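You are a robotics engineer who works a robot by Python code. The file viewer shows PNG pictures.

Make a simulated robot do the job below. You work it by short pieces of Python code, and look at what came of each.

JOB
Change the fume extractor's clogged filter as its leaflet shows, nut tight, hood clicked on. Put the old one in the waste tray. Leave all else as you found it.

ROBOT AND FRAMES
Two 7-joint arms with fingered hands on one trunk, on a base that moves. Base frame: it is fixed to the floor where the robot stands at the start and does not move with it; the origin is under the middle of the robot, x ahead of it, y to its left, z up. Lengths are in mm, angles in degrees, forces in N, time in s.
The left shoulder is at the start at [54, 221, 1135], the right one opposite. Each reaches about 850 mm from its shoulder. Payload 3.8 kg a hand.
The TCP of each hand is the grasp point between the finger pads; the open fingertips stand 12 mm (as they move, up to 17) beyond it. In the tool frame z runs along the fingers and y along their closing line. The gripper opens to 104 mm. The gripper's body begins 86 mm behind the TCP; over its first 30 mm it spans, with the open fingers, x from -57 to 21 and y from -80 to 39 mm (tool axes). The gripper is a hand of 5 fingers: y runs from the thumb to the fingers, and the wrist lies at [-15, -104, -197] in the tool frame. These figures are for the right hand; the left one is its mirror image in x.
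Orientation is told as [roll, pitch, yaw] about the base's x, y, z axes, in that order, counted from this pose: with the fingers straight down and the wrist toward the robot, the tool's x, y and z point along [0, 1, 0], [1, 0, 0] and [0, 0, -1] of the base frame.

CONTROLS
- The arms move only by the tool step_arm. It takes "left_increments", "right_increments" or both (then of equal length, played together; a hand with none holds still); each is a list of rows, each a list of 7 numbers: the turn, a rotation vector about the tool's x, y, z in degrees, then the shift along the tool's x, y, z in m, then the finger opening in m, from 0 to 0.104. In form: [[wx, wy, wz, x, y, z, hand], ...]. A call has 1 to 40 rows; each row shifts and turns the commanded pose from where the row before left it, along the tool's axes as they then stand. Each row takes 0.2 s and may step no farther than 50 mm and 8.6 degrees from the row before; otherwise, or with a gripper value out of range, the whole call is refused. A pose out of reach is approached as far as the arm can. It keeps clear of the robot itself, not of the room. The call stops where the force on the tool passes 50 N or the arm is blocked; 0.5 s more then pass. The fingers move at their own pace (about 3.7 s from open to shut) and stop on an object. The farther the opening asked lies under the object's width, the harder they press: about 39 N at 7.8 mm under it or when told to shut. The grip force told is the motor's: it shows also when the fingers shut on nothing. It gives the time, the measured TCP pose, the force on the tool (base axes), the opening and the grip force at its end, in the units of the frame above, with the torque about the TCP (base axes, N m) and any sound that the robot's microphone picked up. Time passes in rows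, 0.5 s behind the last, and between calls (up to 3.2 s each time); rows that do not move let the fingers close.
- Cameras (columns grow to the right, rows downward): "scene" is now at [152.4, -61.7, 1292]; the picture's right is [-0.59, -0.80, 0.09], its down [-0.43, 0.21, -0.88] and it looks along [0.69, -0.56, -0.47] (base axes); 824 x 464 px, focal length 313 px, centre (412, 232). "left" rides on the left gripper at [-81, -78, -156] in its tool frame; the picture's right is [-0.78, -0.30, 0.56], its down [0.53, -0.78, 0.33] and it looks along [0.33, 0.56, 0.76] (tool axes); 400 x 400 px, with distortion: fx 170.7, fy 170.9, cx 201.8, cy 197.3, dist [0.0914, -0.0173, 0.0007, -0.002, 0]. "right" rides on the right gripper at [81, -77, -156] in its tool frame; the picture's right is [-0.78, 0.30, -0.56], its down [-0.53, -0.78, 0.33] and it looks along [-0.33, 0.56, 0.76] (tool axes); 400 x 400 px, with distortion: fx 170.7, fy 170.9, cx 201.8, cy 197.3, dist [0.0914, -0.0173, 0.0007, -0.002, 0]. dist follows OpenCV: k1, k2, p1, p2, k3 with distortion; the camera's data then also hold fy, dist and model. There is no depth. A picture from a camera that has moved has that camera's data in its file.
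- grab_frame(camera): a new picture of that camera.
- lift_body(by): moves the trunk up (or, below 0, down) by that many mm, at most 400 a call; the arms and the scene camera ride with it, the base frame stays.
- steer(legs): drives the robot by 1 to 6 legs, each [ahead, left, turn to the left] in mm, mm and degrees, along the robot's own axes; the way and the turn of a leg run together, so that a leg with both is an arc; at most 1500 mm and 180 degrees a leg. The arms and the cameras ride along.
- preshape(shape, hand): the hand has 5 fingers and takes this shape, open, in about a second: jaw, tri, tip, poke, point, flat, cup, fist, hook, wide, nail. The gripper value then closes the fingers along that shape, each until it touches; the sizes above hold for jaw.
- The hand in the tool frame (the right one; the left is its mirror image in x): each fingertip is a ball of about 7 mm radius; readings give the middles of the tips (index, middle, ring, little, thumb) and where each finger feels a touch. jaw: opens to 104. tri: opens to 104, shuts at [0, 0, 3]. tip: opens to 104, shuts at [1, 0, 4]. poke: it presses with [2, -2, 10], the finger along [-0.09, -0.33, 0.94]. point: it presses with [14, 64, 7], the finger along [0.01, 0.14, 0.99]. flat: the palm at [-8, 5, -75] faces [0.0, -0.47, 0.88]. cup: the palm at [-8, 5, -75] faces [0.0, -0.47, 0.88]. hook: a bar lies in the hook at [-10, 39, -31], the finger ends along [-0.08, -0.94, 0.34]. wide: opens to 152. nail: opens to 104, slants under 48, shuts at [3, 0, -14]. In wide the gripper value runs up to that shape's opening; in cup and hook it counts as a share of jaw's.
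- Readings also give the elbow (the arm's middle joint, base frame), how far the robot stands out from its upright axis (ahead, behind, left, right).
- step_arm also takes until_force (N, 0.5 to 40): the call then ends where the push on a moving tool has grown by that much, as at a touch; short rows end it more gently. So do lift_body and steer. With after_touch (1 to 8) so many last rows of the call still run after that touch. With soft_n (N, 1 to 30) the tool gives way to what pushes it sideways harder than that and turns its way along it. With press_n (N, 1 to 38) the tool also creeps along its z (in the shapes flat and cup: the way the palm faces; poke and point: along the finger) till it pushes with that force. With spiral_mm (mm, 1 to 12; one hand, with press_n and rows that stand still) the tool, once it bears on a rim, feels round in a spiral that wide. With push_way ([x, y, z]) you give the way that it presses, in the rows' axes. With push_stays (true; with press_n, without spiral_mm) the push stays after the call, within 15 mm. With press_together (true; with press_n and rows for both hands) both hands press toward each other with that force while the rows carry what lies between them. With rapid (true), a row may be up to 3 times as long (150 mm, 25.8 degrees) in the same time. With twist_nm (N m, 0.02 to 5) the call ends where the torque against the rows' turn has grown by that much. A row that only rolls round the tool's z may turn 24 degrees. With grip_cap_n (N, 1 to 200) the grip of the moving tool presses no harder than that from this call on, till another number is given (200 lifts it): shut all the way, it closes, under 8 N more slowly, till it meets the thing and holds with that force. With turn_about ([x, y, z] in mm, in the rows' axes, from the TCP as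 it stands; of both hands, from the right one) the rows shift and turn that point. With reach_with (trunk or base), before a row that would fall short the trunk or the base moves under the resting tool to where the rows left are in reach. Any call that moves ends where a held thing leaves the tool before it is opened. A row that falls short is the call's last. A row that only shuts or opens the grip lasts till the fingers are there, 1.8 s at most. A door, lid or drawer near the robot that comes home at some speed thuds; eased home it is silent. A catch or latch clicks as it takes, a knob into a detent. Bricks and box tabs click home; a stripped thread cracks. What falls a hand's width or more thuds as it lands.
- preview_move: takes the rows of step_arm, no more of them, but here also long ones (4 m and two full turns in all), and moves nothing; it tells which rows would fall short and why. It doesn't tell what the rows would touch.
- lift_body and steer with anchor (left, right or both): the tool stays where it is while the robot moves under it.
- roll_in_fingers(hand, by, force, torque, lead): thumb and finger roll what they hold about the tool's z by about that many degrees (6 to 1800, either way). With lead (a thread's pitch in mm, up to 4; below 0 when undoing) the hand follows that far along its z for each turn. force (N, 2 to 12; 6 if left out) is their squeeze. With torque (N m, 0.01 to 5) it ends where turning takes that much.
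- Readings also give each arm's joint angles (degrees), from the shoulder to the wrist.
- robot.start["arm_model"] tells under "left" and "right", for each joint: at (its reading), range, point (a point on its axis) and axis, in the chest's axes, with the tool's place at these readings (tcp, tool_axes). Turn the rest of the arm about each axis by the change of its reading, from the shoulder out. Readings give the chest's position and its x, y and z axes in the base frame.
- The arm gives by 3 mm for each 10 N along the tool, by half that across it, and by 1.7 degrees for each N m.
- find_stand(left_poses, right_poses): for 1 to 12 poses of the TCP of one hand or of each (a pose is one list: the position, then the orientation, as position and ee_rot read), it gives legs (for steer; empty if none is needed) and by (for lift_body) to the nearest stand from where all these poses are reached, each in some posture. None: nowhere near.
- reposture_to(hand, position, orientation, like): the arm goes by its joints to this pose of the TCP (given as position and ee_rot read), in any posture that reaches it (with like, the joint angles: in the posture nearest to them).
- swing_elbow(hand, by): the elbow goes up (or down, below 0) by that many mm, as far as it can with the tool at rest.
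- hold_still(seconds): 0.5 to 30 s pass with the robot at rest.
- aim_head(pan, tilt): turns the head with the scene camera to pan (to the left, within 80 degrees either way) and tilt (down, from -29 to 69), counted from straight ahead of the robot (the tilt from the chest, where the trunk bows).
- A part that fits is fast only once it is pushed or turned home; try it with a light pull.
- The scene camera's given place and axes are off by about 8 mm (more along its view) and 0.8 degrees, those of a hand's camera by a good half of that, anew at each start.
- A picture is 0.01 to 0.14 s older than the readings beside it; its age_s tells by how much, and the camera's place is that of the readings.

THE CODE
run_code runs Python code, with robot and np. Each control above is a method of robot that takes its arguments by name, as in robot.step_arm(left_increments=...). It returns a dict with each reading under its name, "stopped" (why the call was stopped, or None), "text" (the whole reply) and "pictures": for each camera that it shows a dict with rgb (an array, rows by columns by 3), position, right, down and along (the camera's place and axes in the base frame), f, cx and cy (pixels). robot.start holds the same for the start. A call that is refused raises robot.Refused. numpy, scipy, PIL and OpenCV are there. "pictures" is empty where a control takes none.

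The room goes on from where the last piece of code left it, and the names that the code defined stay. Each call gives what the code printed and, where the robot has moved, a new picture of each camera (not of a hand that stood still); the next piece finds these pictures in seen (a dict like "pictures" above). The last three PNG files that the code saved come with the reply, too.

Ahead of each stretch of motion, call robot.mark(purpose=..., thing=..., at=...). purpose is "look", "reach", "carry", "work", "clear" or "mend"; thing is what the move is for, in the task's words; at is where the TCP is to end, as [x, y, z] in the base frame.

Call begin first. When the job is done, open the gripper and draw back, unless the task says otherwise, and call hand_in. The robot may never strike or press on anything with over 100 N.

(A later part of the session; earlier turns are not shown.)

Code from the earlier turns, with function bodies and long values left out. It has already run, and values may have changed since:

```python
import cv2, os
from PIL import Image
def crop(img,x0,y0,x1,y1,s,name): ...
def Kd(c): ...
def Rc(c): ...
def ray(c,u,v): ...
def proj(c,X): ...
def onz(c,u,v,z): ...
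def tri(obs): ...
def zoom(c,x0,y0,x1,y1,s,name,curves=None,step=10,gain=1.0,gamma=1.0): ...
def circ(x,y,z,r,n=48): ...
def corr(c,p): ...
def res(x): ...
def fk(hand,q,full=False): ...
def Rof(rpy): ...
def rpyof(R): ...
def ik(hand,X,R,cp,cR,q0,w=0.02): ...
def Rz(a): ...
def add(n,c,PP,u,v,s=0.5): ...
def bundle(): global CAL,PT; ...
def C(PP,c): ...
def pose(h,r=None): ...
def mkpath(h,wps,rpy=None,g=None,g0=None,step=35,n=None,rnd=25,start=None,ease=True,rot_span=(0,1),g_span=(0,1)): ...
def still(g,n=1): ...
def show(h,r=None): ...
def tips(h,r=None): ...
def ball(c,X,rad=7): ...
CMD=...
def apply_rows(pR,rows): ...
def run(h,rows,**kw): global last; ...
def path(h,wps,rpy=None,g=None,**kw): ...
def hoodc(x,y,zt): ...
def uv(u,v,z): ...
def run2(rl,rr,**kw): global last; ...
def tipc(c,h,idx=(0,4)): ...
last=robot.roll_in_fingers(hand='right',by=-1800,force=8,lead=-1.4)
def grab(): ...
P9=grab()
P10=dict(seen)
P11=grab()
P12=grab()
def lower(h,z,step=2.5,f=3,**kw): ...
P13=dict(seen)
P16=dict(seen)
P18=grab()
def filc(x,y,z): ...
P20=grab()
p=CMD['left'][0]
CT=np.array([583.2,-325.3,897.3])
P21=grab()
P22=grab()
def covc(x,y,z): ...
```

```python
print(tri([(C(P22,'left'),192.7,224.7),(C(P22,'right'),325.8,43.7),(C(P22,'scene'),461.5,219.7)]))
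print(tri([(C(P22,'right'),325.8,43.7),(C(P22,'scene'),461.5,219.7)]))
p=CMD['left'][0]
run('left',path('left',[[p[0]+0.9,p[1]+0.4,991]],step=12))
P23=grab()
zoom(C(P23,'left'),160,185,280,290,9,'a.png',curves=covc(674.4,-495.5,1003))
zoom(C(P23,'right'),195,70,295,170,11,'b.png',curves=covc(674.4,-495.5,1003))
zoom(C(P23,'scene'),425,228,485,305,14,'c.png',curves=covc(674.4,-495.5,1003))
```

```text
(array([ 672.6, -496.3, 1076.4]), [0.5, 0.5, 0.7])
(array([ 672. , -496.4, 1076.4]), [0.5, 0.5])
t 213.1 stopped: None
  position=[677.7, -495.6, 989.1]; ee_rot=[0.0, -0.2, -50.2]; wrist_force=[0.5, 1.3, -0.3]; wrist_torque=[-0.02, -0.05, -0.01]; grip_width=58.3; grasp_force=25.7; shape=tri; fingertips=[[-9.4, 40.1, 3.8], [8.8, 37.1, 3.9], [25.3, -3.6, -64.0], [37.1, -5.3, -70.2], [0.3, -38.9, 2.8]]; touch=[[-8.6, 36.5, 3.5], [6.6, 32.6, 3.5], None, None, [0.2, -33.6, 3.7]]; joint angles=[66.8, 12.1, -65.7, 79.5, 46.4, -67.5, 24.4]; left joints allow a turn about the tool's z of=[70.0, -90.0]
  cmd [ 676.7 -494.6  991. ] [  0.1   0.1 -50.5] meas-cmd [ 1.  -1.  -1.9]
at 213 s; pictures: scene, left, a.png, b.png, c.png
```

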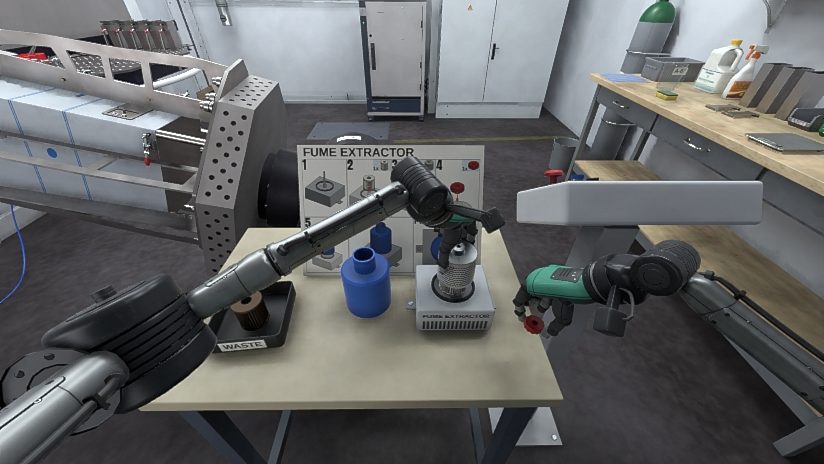

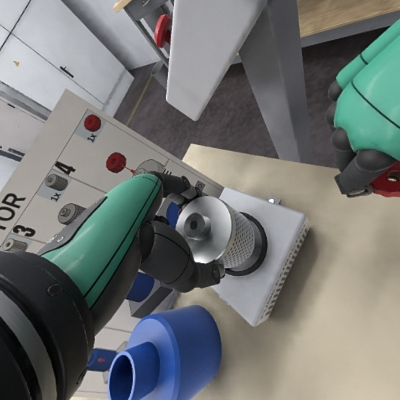

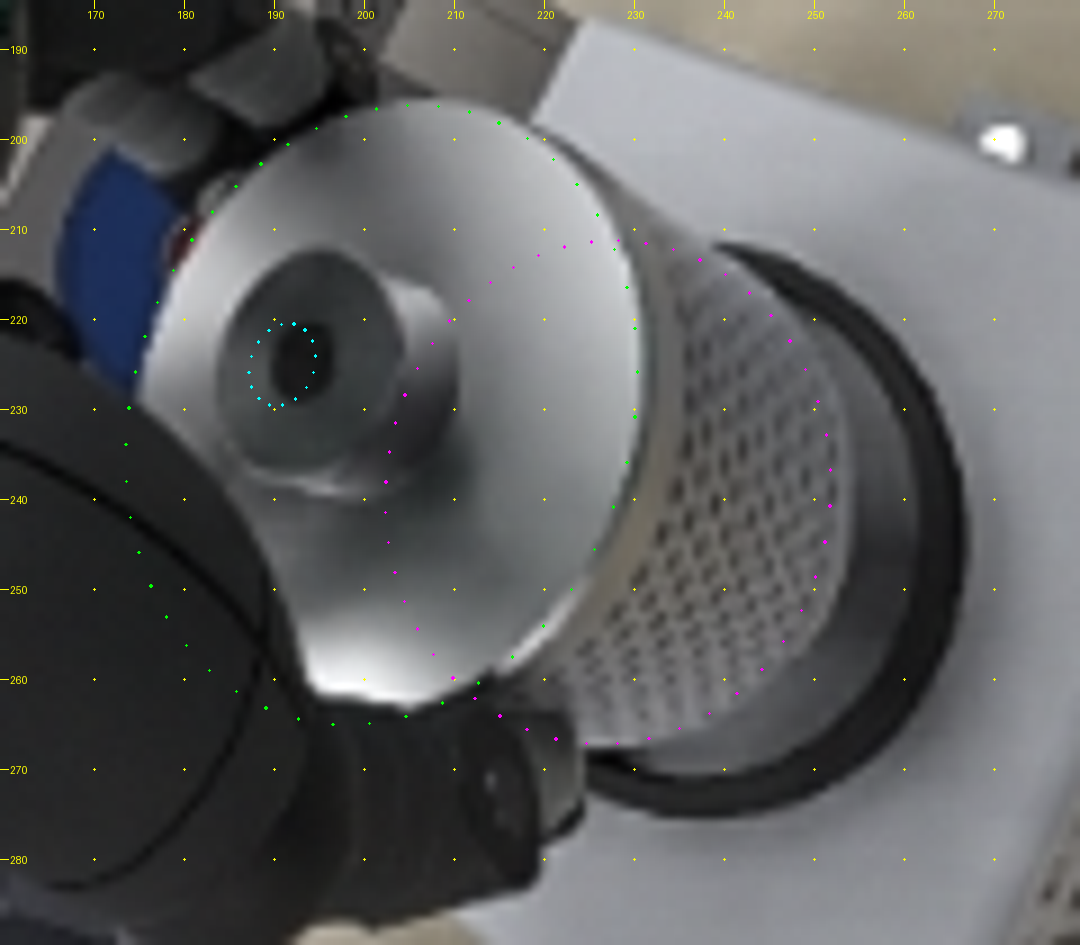

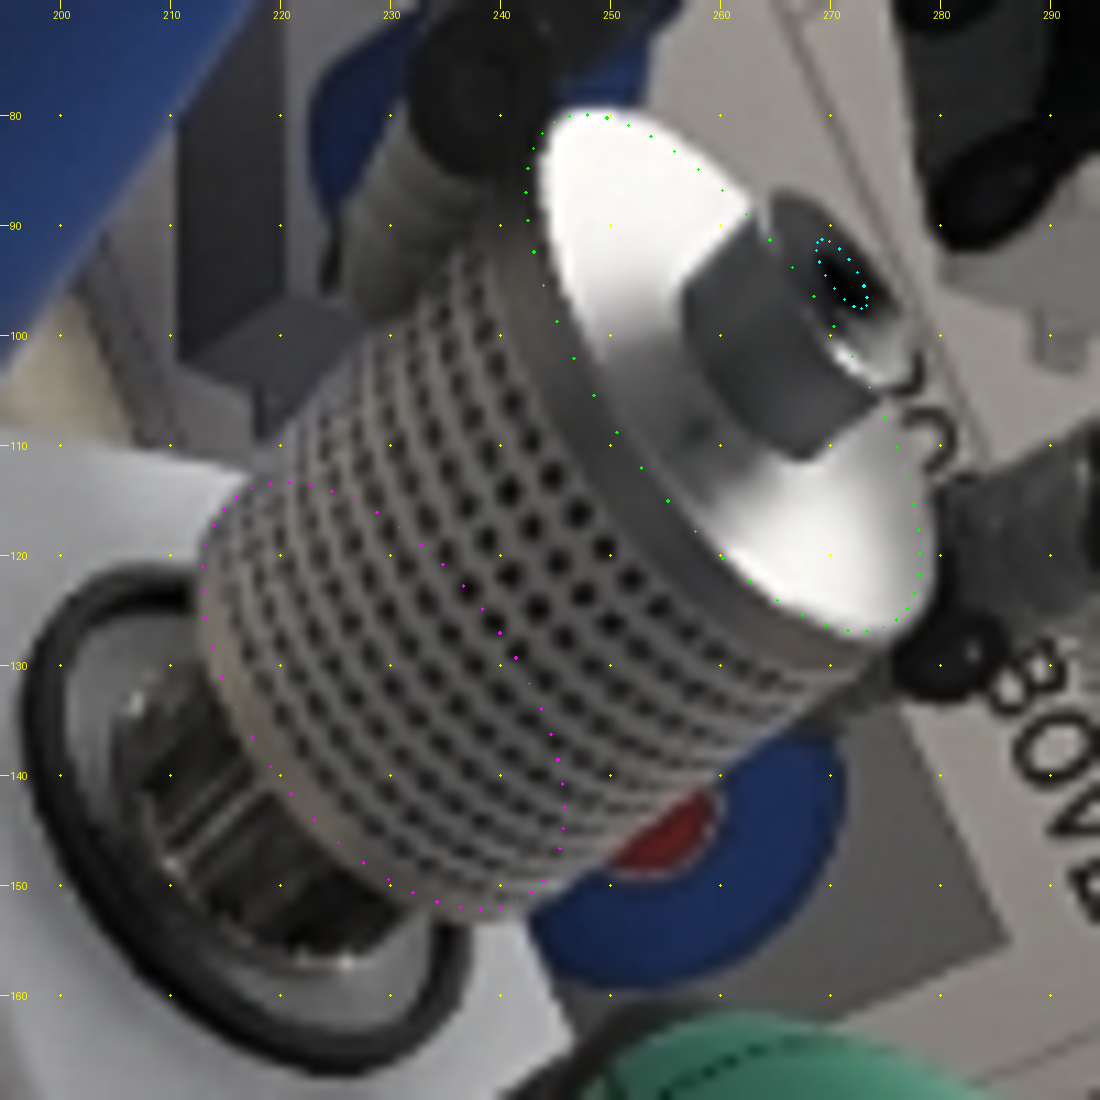

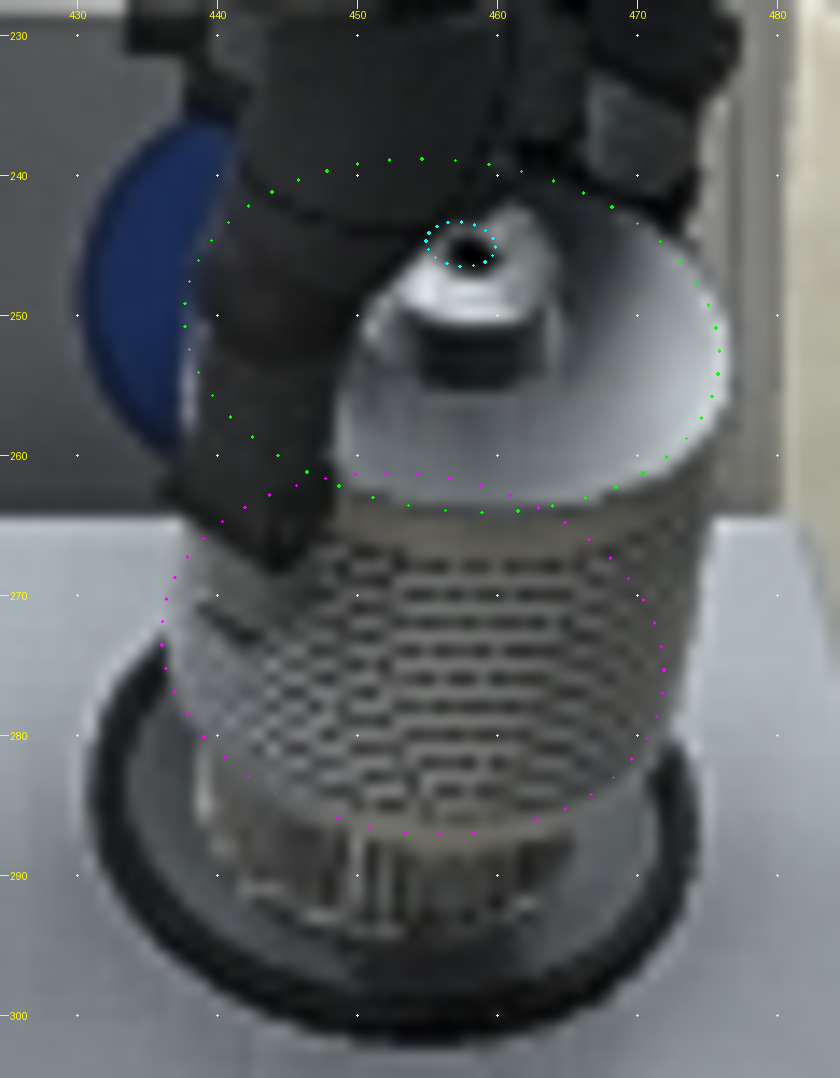

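```python
def shift(A,B,box):
    x0,y0,x1,y1=box
    a=cv2.cvtColor(A['rgb'],cv2.COLOR_RGB2GRAY).astype(np.float32);b=cv2.cvtColor(B['rgb'],cv2.COLOR_RGB2GRAY).astype(np.float32)
    W=np.array([[1,0,x0],[0,1,y0]],np.float32)
    cc,W=cv2.findTransformECC(a[y0:y1,x0:x1],b,W,cv2.MOTION_TRANSLATION,(3,100,1e-6),None,3)
    return W[:,2]-[x0,y0]
np.set_printoptions(precision=2)
sS=shift(P16['scene'],P23['scene'],(412,296,500,335));sR=shift(P16['right'],P23['right'],(160,115,203,200))
print(sS,sR,shift(P16['right'],P23['right'],(325,105,350,128)))
print('stud',tri([(C(P16,'right'),256.6,108.2),(C(P16,'scene'),456.3,254.2)]))
print('hub',tri([(C(P16,'right'),*(np.array([271.3,94.8])-sR)),(C(P16,'scene'),*(np.array([458,245.6])-sS))]))
print('hub3',tri([(C(P23,'left'),193,224.8),(C(P23,'right'),271.3,94.8),(C(P23,'scene'),458,245.6)]))
print('seated hub via left',tri([(C(P11,'left'),189.8,226.6),(C(P10,'right'),250.5,114.2)]))
```

```text
[-0.25  0.09] [-0.19  0.01] [-0.13  0.02]
stud (array([ 674.59, -495.42,  995.04]), [0.0, 0.0])
hub (array([ 672.69, -496.34, 1018.05]), [0.2, 0.2])
hub3 (array([ 672.11, -496.18, 1017.8 ]), [0.4, 0.6, 0.4])
seated hub via left (array([ 672.09, -495.89,  984.76]), [0.4, 0.4])
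at 213 s; pictures: none, as the robot has not moved
```

```python
np.set_printoptions(precision=1)
p=CMD['left'][0]+[1.0,0.6,0];Rk=CMD['left'][1]
r1=path('left',[[p[0],p[1],p[2]-1]],n=1)
r2_=path('left',[[p[0],p[1],950]],start=apply_rows(CMD['left'],r1),n=16,ease=False)
run('left',r1+r2_,until_force=6)
if last['stopped']: CMD['left']=(np.array([p[0],p[1],pose('left')[0][2]]),Rk)
P24=grab()
zoom(C(P24,'left'),160,185,280,290,9,'a.png',curves=covc(674.4,-495.5,970))
zoom(C(P24,'right'),190,85,280,175,11,'b.png',curves=covc(674.4,-495.5,970))
zoom(C(P10,'right'),190,85,280,175,11,'c.png',curves=covc(674.4,-495.5,970))
```

```text
t 216.4 stopped: stopped in row 14 (left hand): the force on the tool changed by as much as was asked; the commanded pose now lies on the row's line, as far along as the tool got
  position=[678.7, -493.7, 964.9]; ee_rot=[-0.1, -0.2, -50.2]; wrist_force=[0.6, 0.7, -1.0]; wrist_torque=[-0.02, -0.01, -0.04]; grip_width=62.1; grasp_force=8.2; shape=tri; fingertips=[[-8.8, 40.5, 3.8], [7.7, 36.5, 3.7], [26.3, -3.8, -65.9], [36.7, -5.4, -70.7], [0.1, -40.2, 3.0]]; touch=[[-7.6, 36.1, 3.8], [7.8, 33.3, 4.2], None, None, [0.0, -34.1, 3.0]]; joint angles=[64.6, 12.0, -66.4, 78.1, 44.9, -64.9, 23.9]; left joints allow a turn about the tool's z of=[70.0, -90.0]; stopped in row 14 (left hand)=the force on the tool changed by as much as was asked; the commanded pose now lies on the row's line, as far along as the tool got
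  cmd [ 678.7 -493.7  964.9] [ -0.1  -0.2 -50.2] meas-cmd [0. 0. 0.]
at 216 s; pictures: scene, left, a.png, b.png, c.png
```

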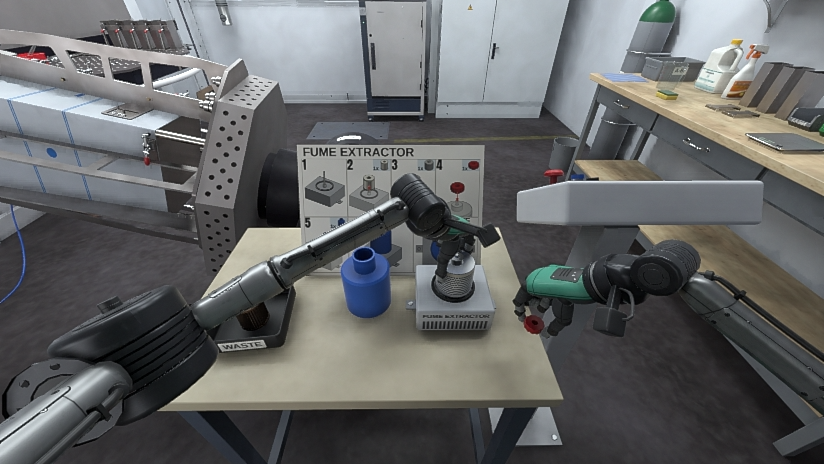

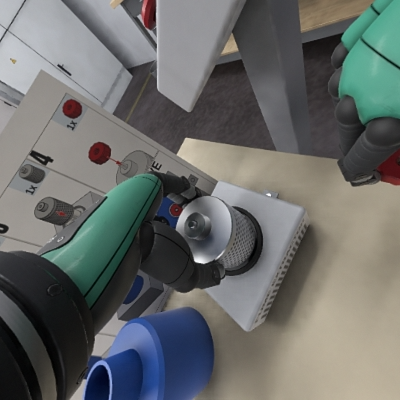

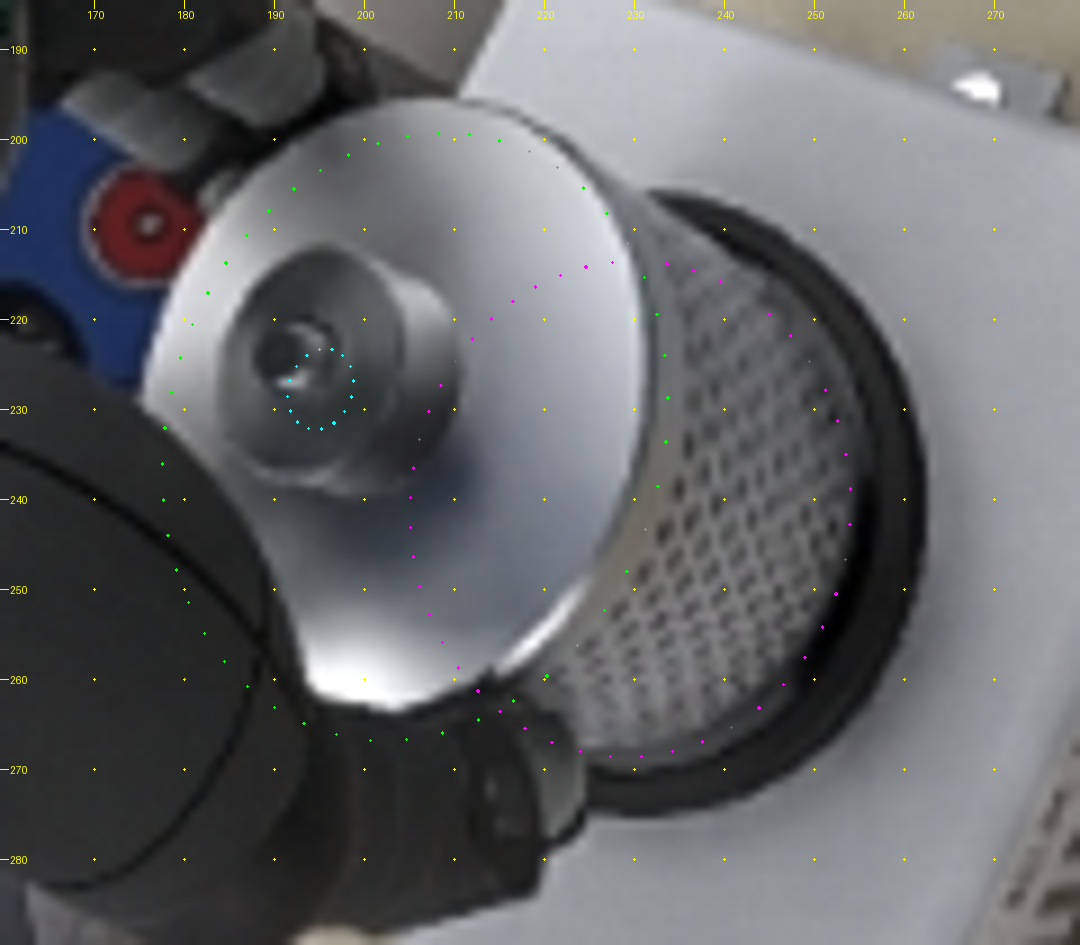

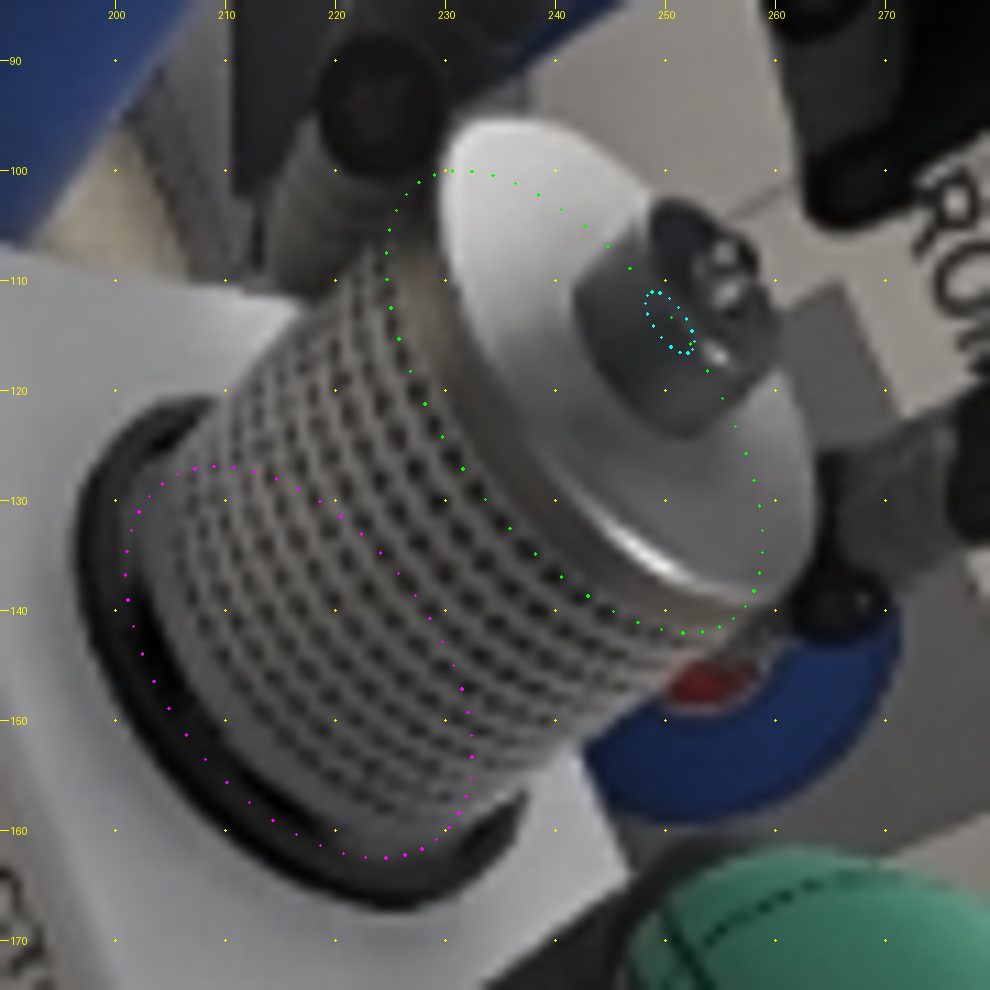

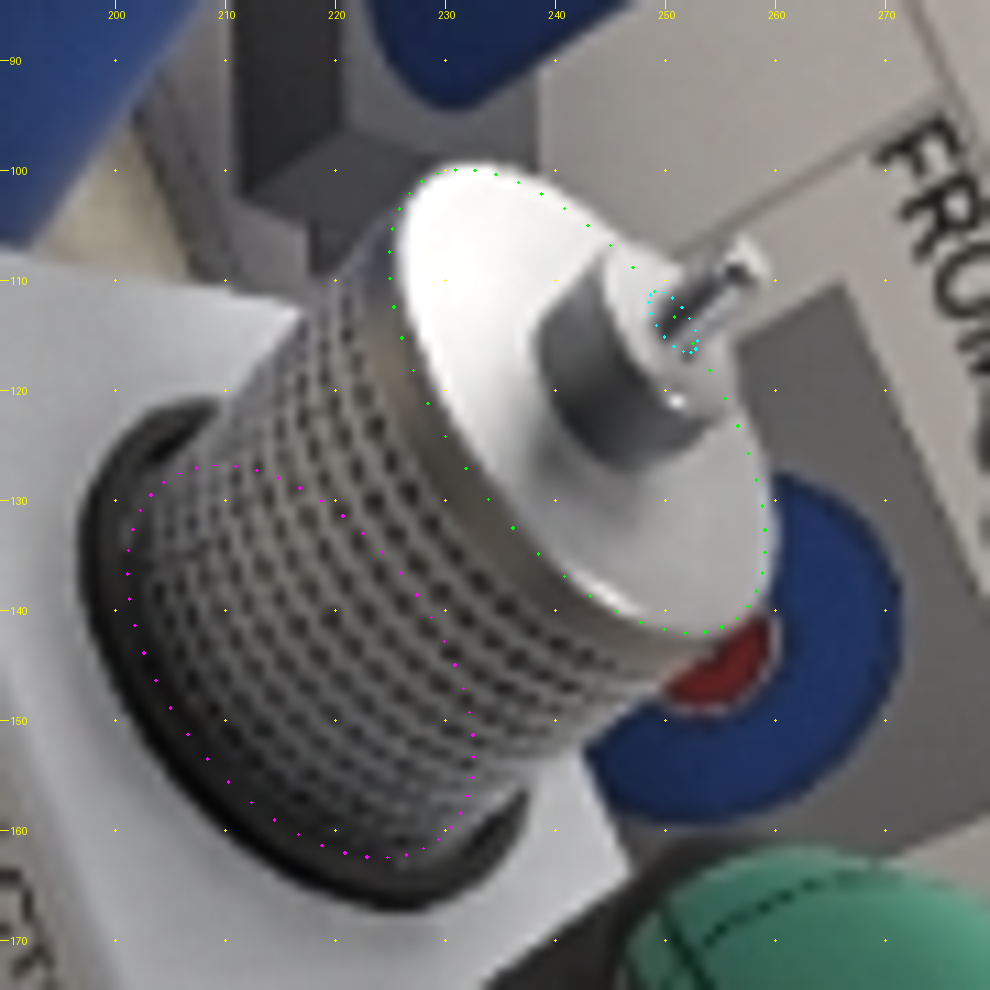

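```python
from scipy.ndimage import map_coordinates, gaussian_filter
def ringc(x,y): return [circ(x,y,917,43,72),circ(x,y,917,37.5,72),circ(x,y,910,43,72)]
zoom(C(P16,'right'),190,112,245,172,18,'a.png',curves=ringc(674.4,-495.5),gamma=0.6)
zoom(C(P18,'left'),215,212,282,282,16,'b.png',curves=ringc(674.4,-495.5),gamma=0.6)
zoom(C(P24,'left'),205,198,272,282,14,'c.png',curves=ringc(674.4,-495.5),gamma=0.6)
```

```text
at 216 s; pictures: a.png, b.png, c.png
```

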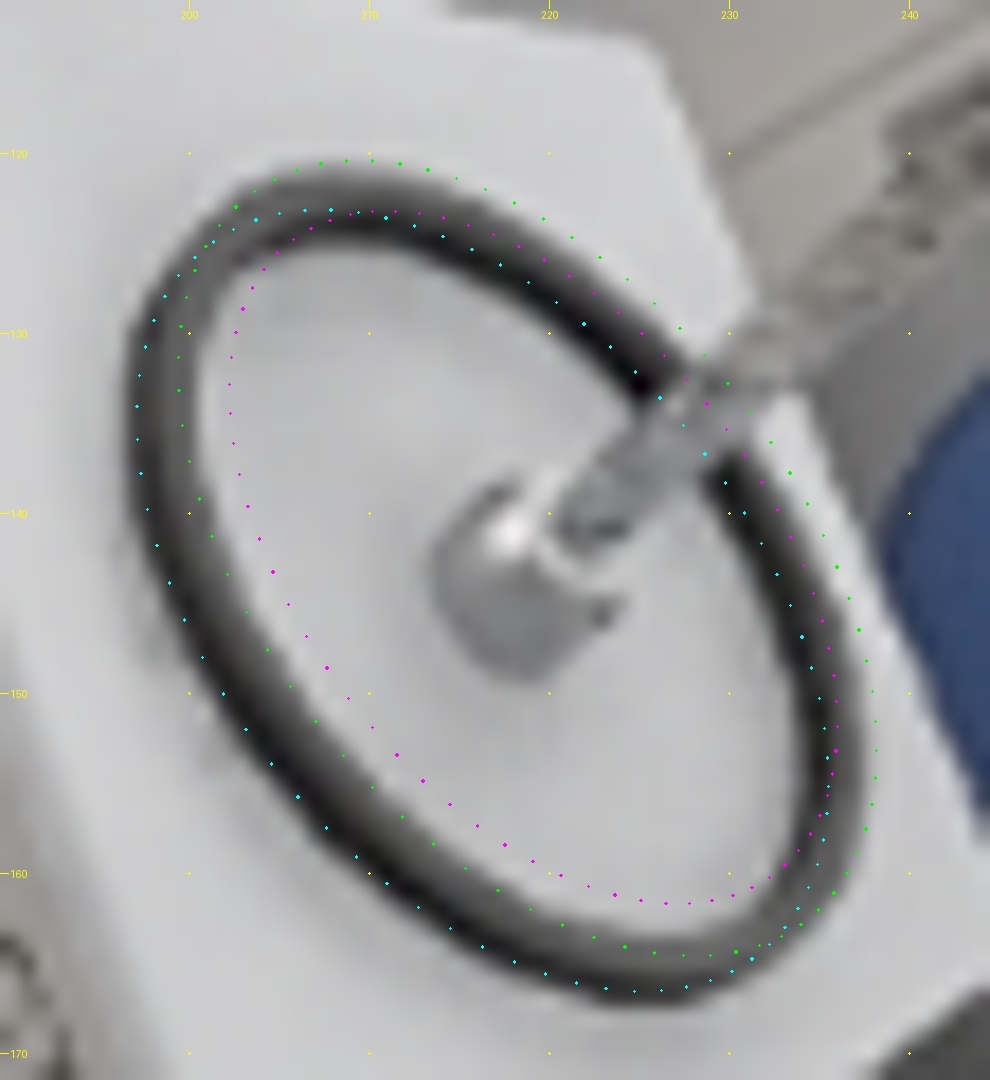

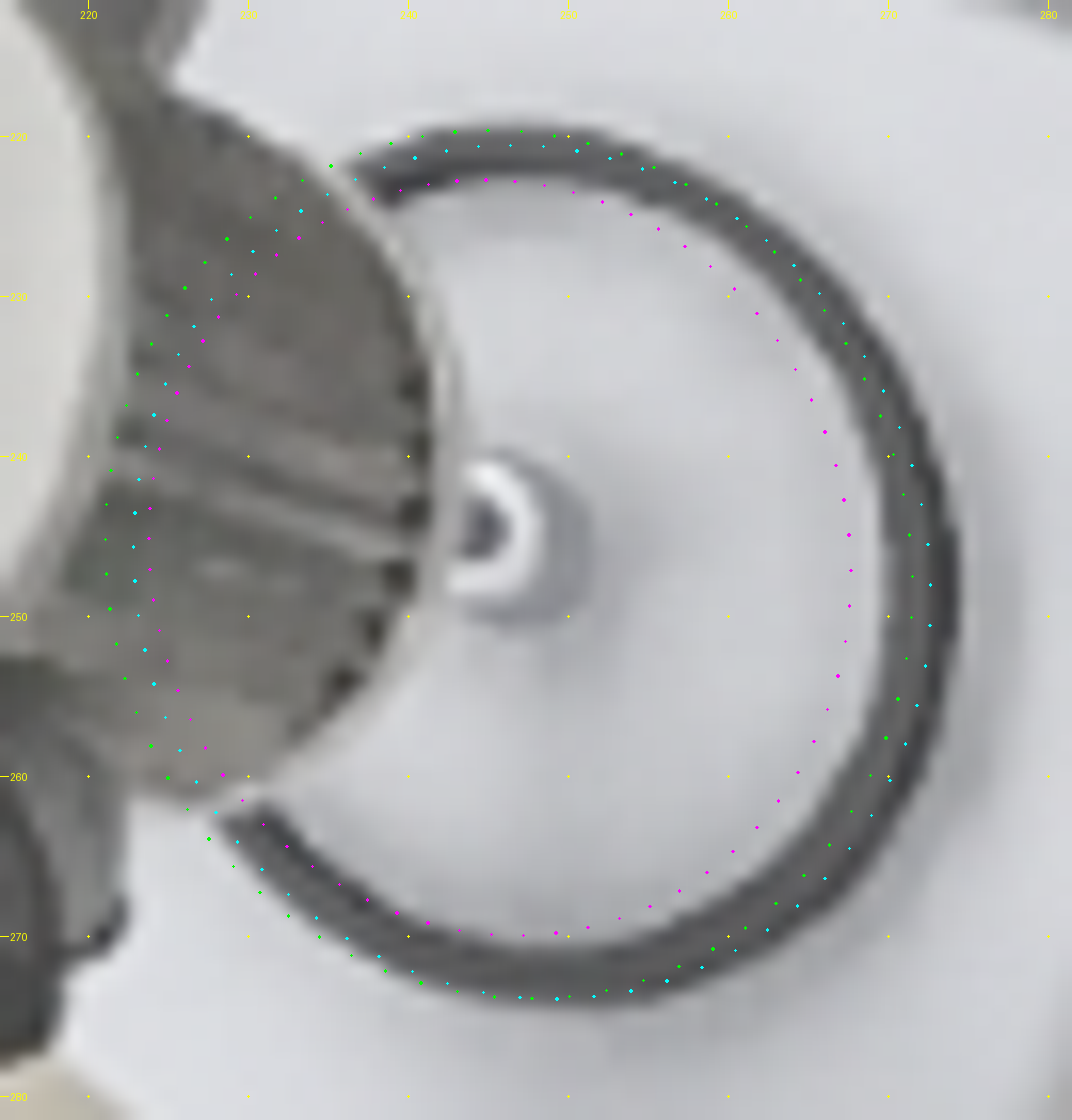

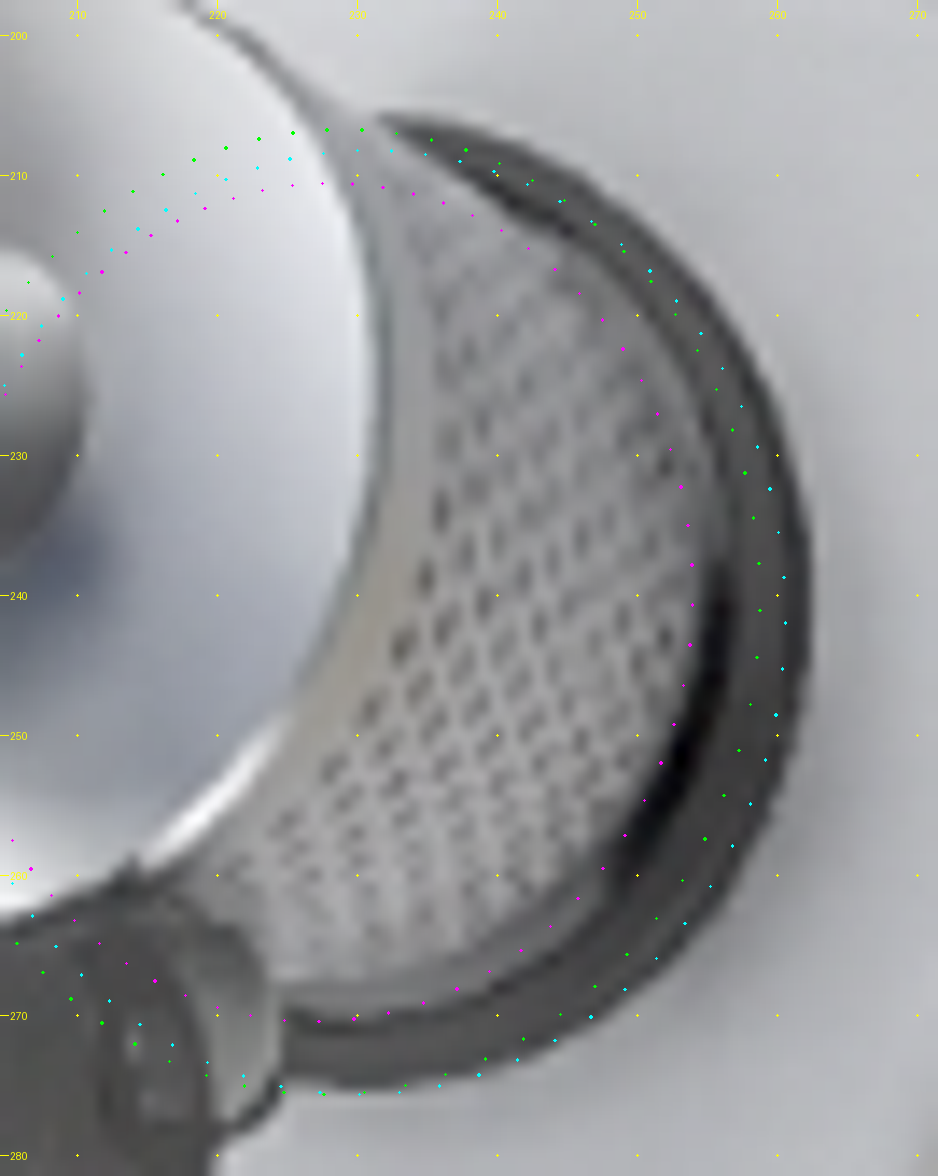

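```python
def side(names,out):
    ims=[Image.open(n) for n in names];W=sum(i.width for i in ims);H=max(i.height for i in ims)
    o=Image.new('RGB',(W,H));x=0
    for i in ims:o.paste(i,(x,0));x+=i.width
    for n in names: os.remove(n)
    o.save(out)
zoom(C(P24,'scene'),425,245,482,308,13,'t1.jpg',gamma=0.7);zoom(C(P10,'scene'),425,245,482,308,13,'t2.jpg',gamma=0.7);side(['t1.jpg','t2.jpg'],'a.png')
zoom(C(P24,'right'),190,112,245,172,14,'t1.jpg',gamma=0.6);zoom(C(P10,'right'),190,112,245,172,14,'t2.jpg',gamma=0.6);side(['t1.jpg','t2.jpg'],'b.png')
zoom(C(P24,'left'),205,195,272,282,11,'t1.jpg',gamma=0.6);zoom(C(P11,'left'),205,195,272,282,11,'t2.jpg',gamma=0.6);side(['t1.jpg','t2.jpg'],'c.png')
```

```text
at 216 s; pictures: a.png, b.png, c.png
```

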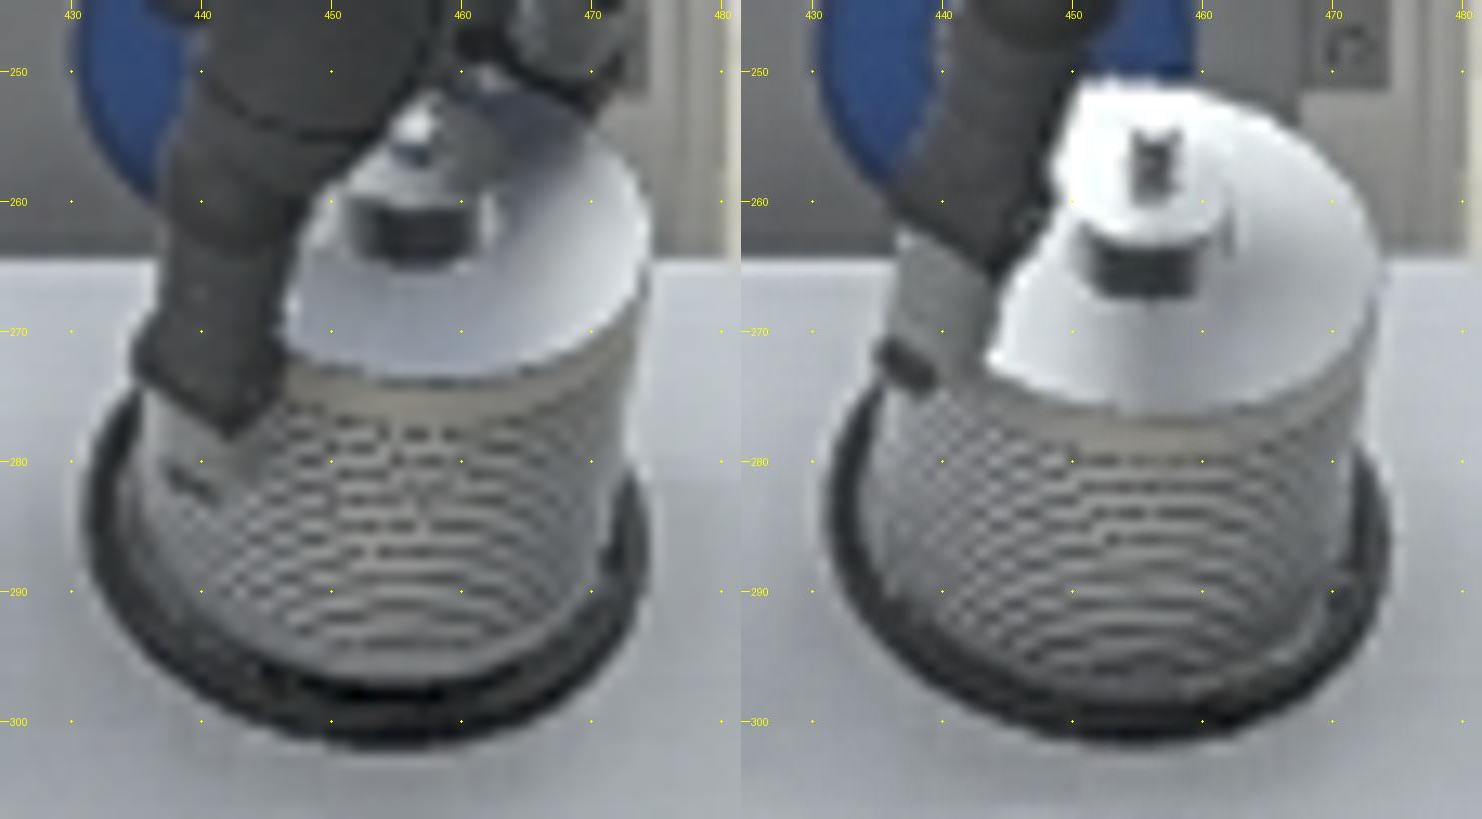

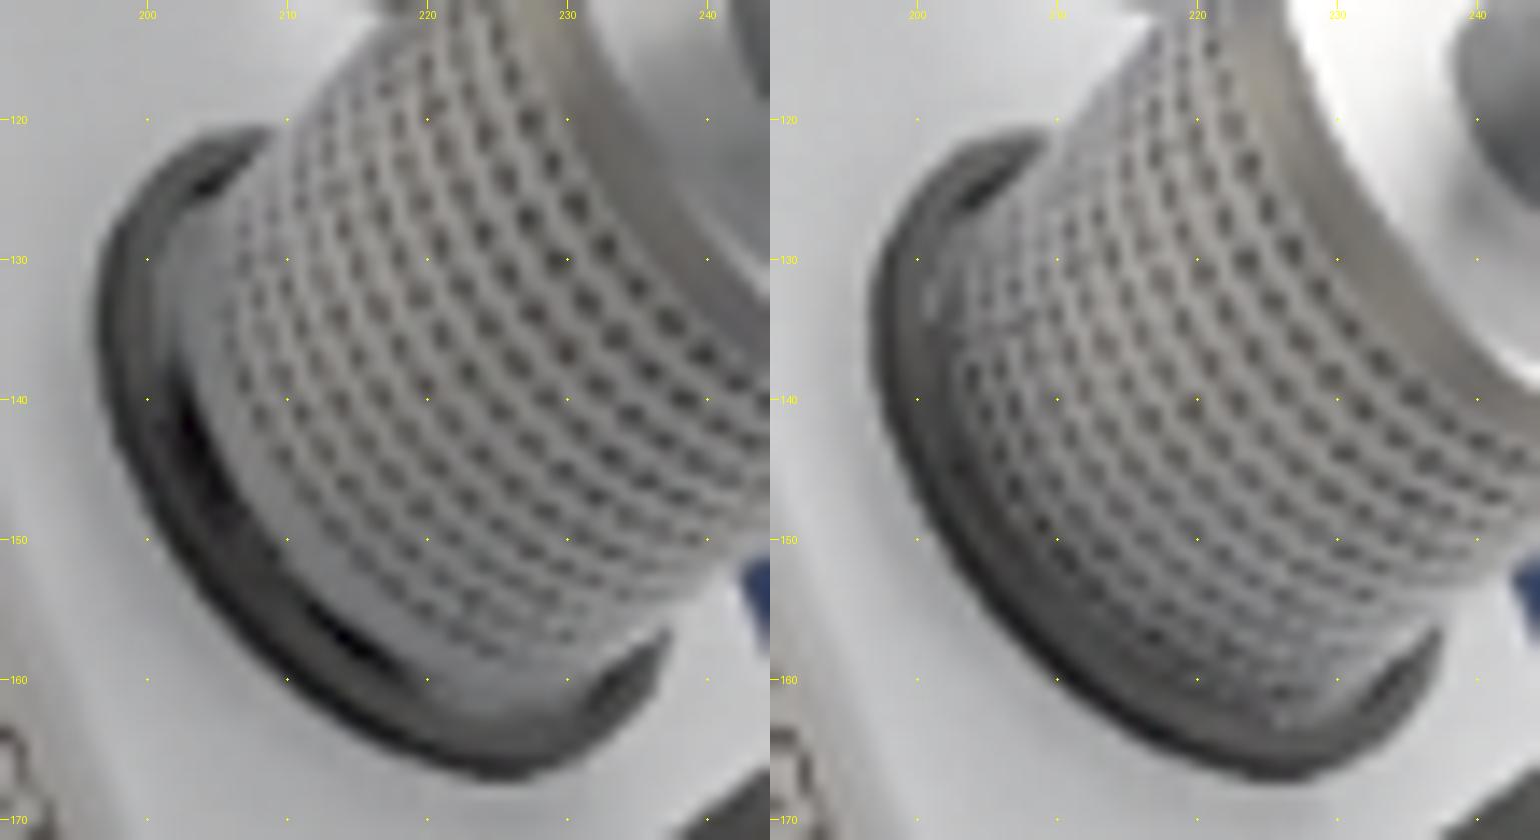

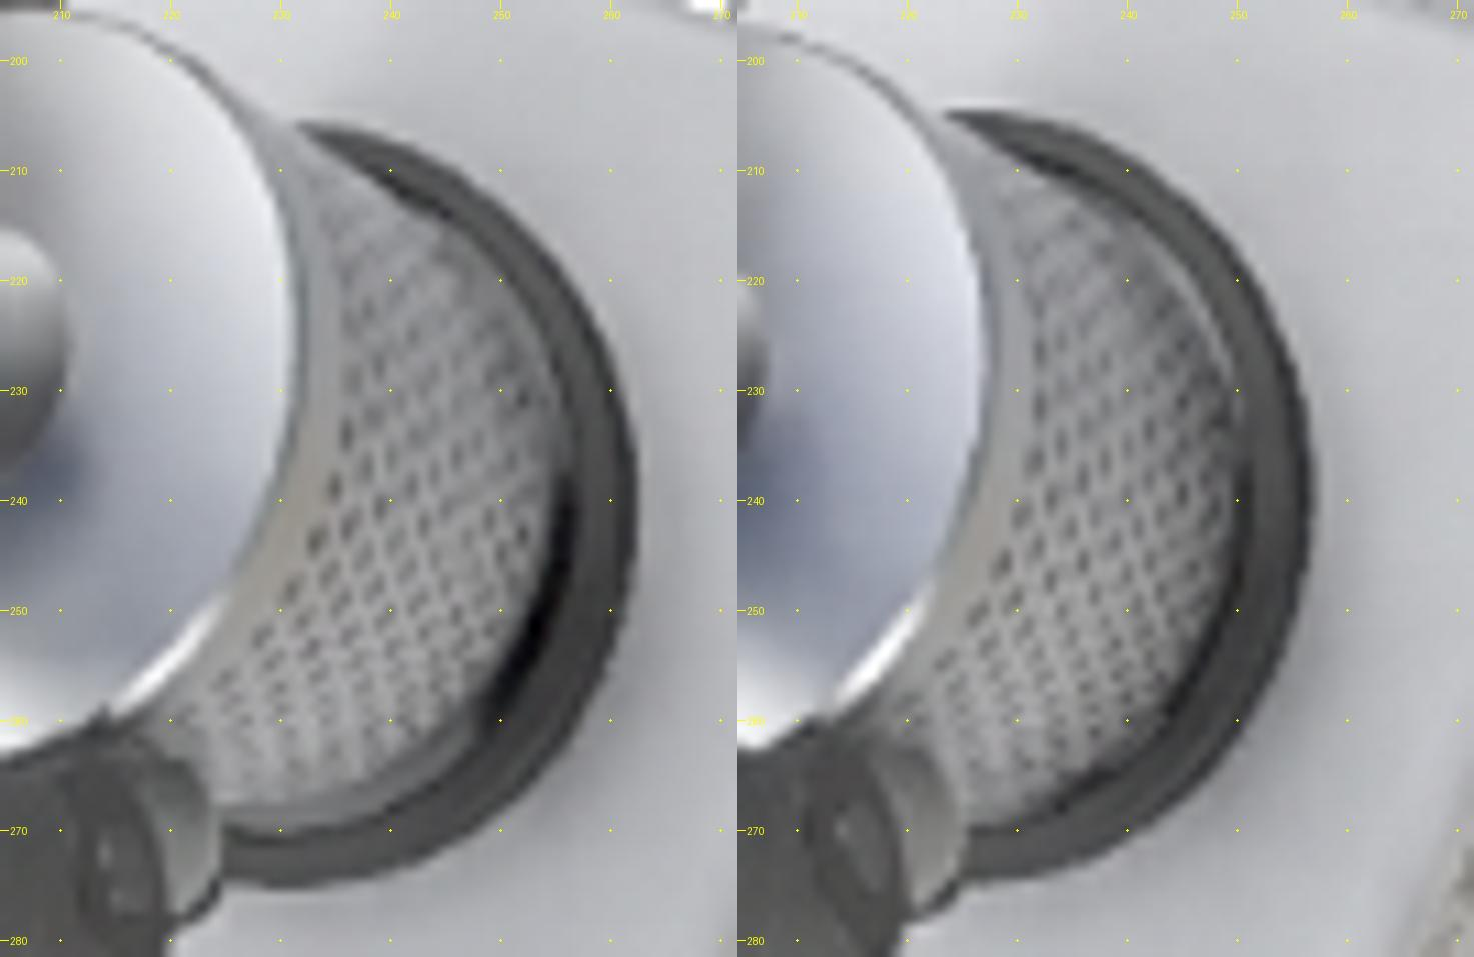

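```python
lower('left',951,step=1.75,f=8)
P25=grab()
zoom(C(P25,'right'),190,85,280,175,8,'t1.jpg',curves=covc(674.4,-495.5,970));zoom(C(P10,'right'),190,85,280,175,8,'t2.jpg',curves=covc(674.4,-495.5,970));side(['t1.jpg','t2.jpg'],'a.png')
zoom(C(P25,'left'),165,185,272,282,7,'t1.jpg');zoom(C(P11,'left'),165,185,272,282,7,'t2.jpg');side(['t1.jpg','t2.jpg'],'b.png')
zoom(C(P25,'right'),175,195,235,260,12,'t1.jpg',gamma=.7);zoom(C(P9,'right'),175,195,235,260,12,'t2.jpg',gamma=.7);side(['t1.jpg','t2.jpg'],'c.png')
show('right')
```

```text
t 218.8 stopped: stopped in row 8 (left hand): the force on the tool changed by as much as was asked; the commanded pose now lies on the row's line, as far along as the tool got
  position=[679.8, -493.3, 956.6]; ee_rot=[0.0, -0.3, -50.2]; wrist_force=[1.3, 1.0, 1.1]; wrist_torque=[-0.07, -0.02, 0.0]; grip_width=57.4; grasp_force=16.2; shape=tri; fingertips=[[-8.7, 40.0, 3.4], [7.7, 36.5, 3.7], [24.9, -4.1, -64.9], [36.7, -5.4, -70.7], [-0.3, -39.2, 3.0]]; touch=[[-7.9, 36.3, 4.2], [6.4, 33.0, 3.7], None, None, [-0.1, -34.1, 3.8]]; joint angles=[63.8, 11.9, -66.6, 77.6, 44.3, -63.8, 23.6]; left joints allow a turn about the tool's z of=[70.0, -90.0]; stopped in row 8 (left hand)=the force on the tool changed by as much as was asked; the commanded pose now lies on the row's line, as far along as the tool got
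  cmd [ 679.8 -493.3  956.6] [  0.   -0.3 -50.2] meas-cmd [0. 0. 0.]
t 218.8 stopped: stopped in row 8 (left hand): the force on the tool changed by as much as was asked; the commanded pose now lies on the row's line, as far along as the tool got
  position=[532.4, -588.5, 940.5]; ee_rot=[0.2, 0.0, 30.2]; wrist_force=[0.0, -0.3, -0.6]; wrist_torque=[-0.01, -0.02, -0.01]; grip_width=25.2; grasp_force=3.7; shape=tip; fingertips=[[-0.3, 19.8, 4.0], [-8.2, -3.2, -56.2], [-25.1, -5.2, -62.8], [-36.7, -6.9, -67.3], [0.6, -21.1, 2.8]]; touch=[[-1.4, 15.8, 4.9], None, None, None, [1.4, -16.1, 2.2]]; joint angles=[15.4, 53.2, -18.5, 116.9, 63.8, -66.9, -11.9]; left joints allow a turn about the tool's z of=[70.0, -90.0]; stopped in row 8 (left hand)=the force on the tool changed by as much as was asked; the commanded pose now lies on the row's line, as far along as the tool got
at 219 s; pictures: scene, left, a.png, b.png, c.png
```

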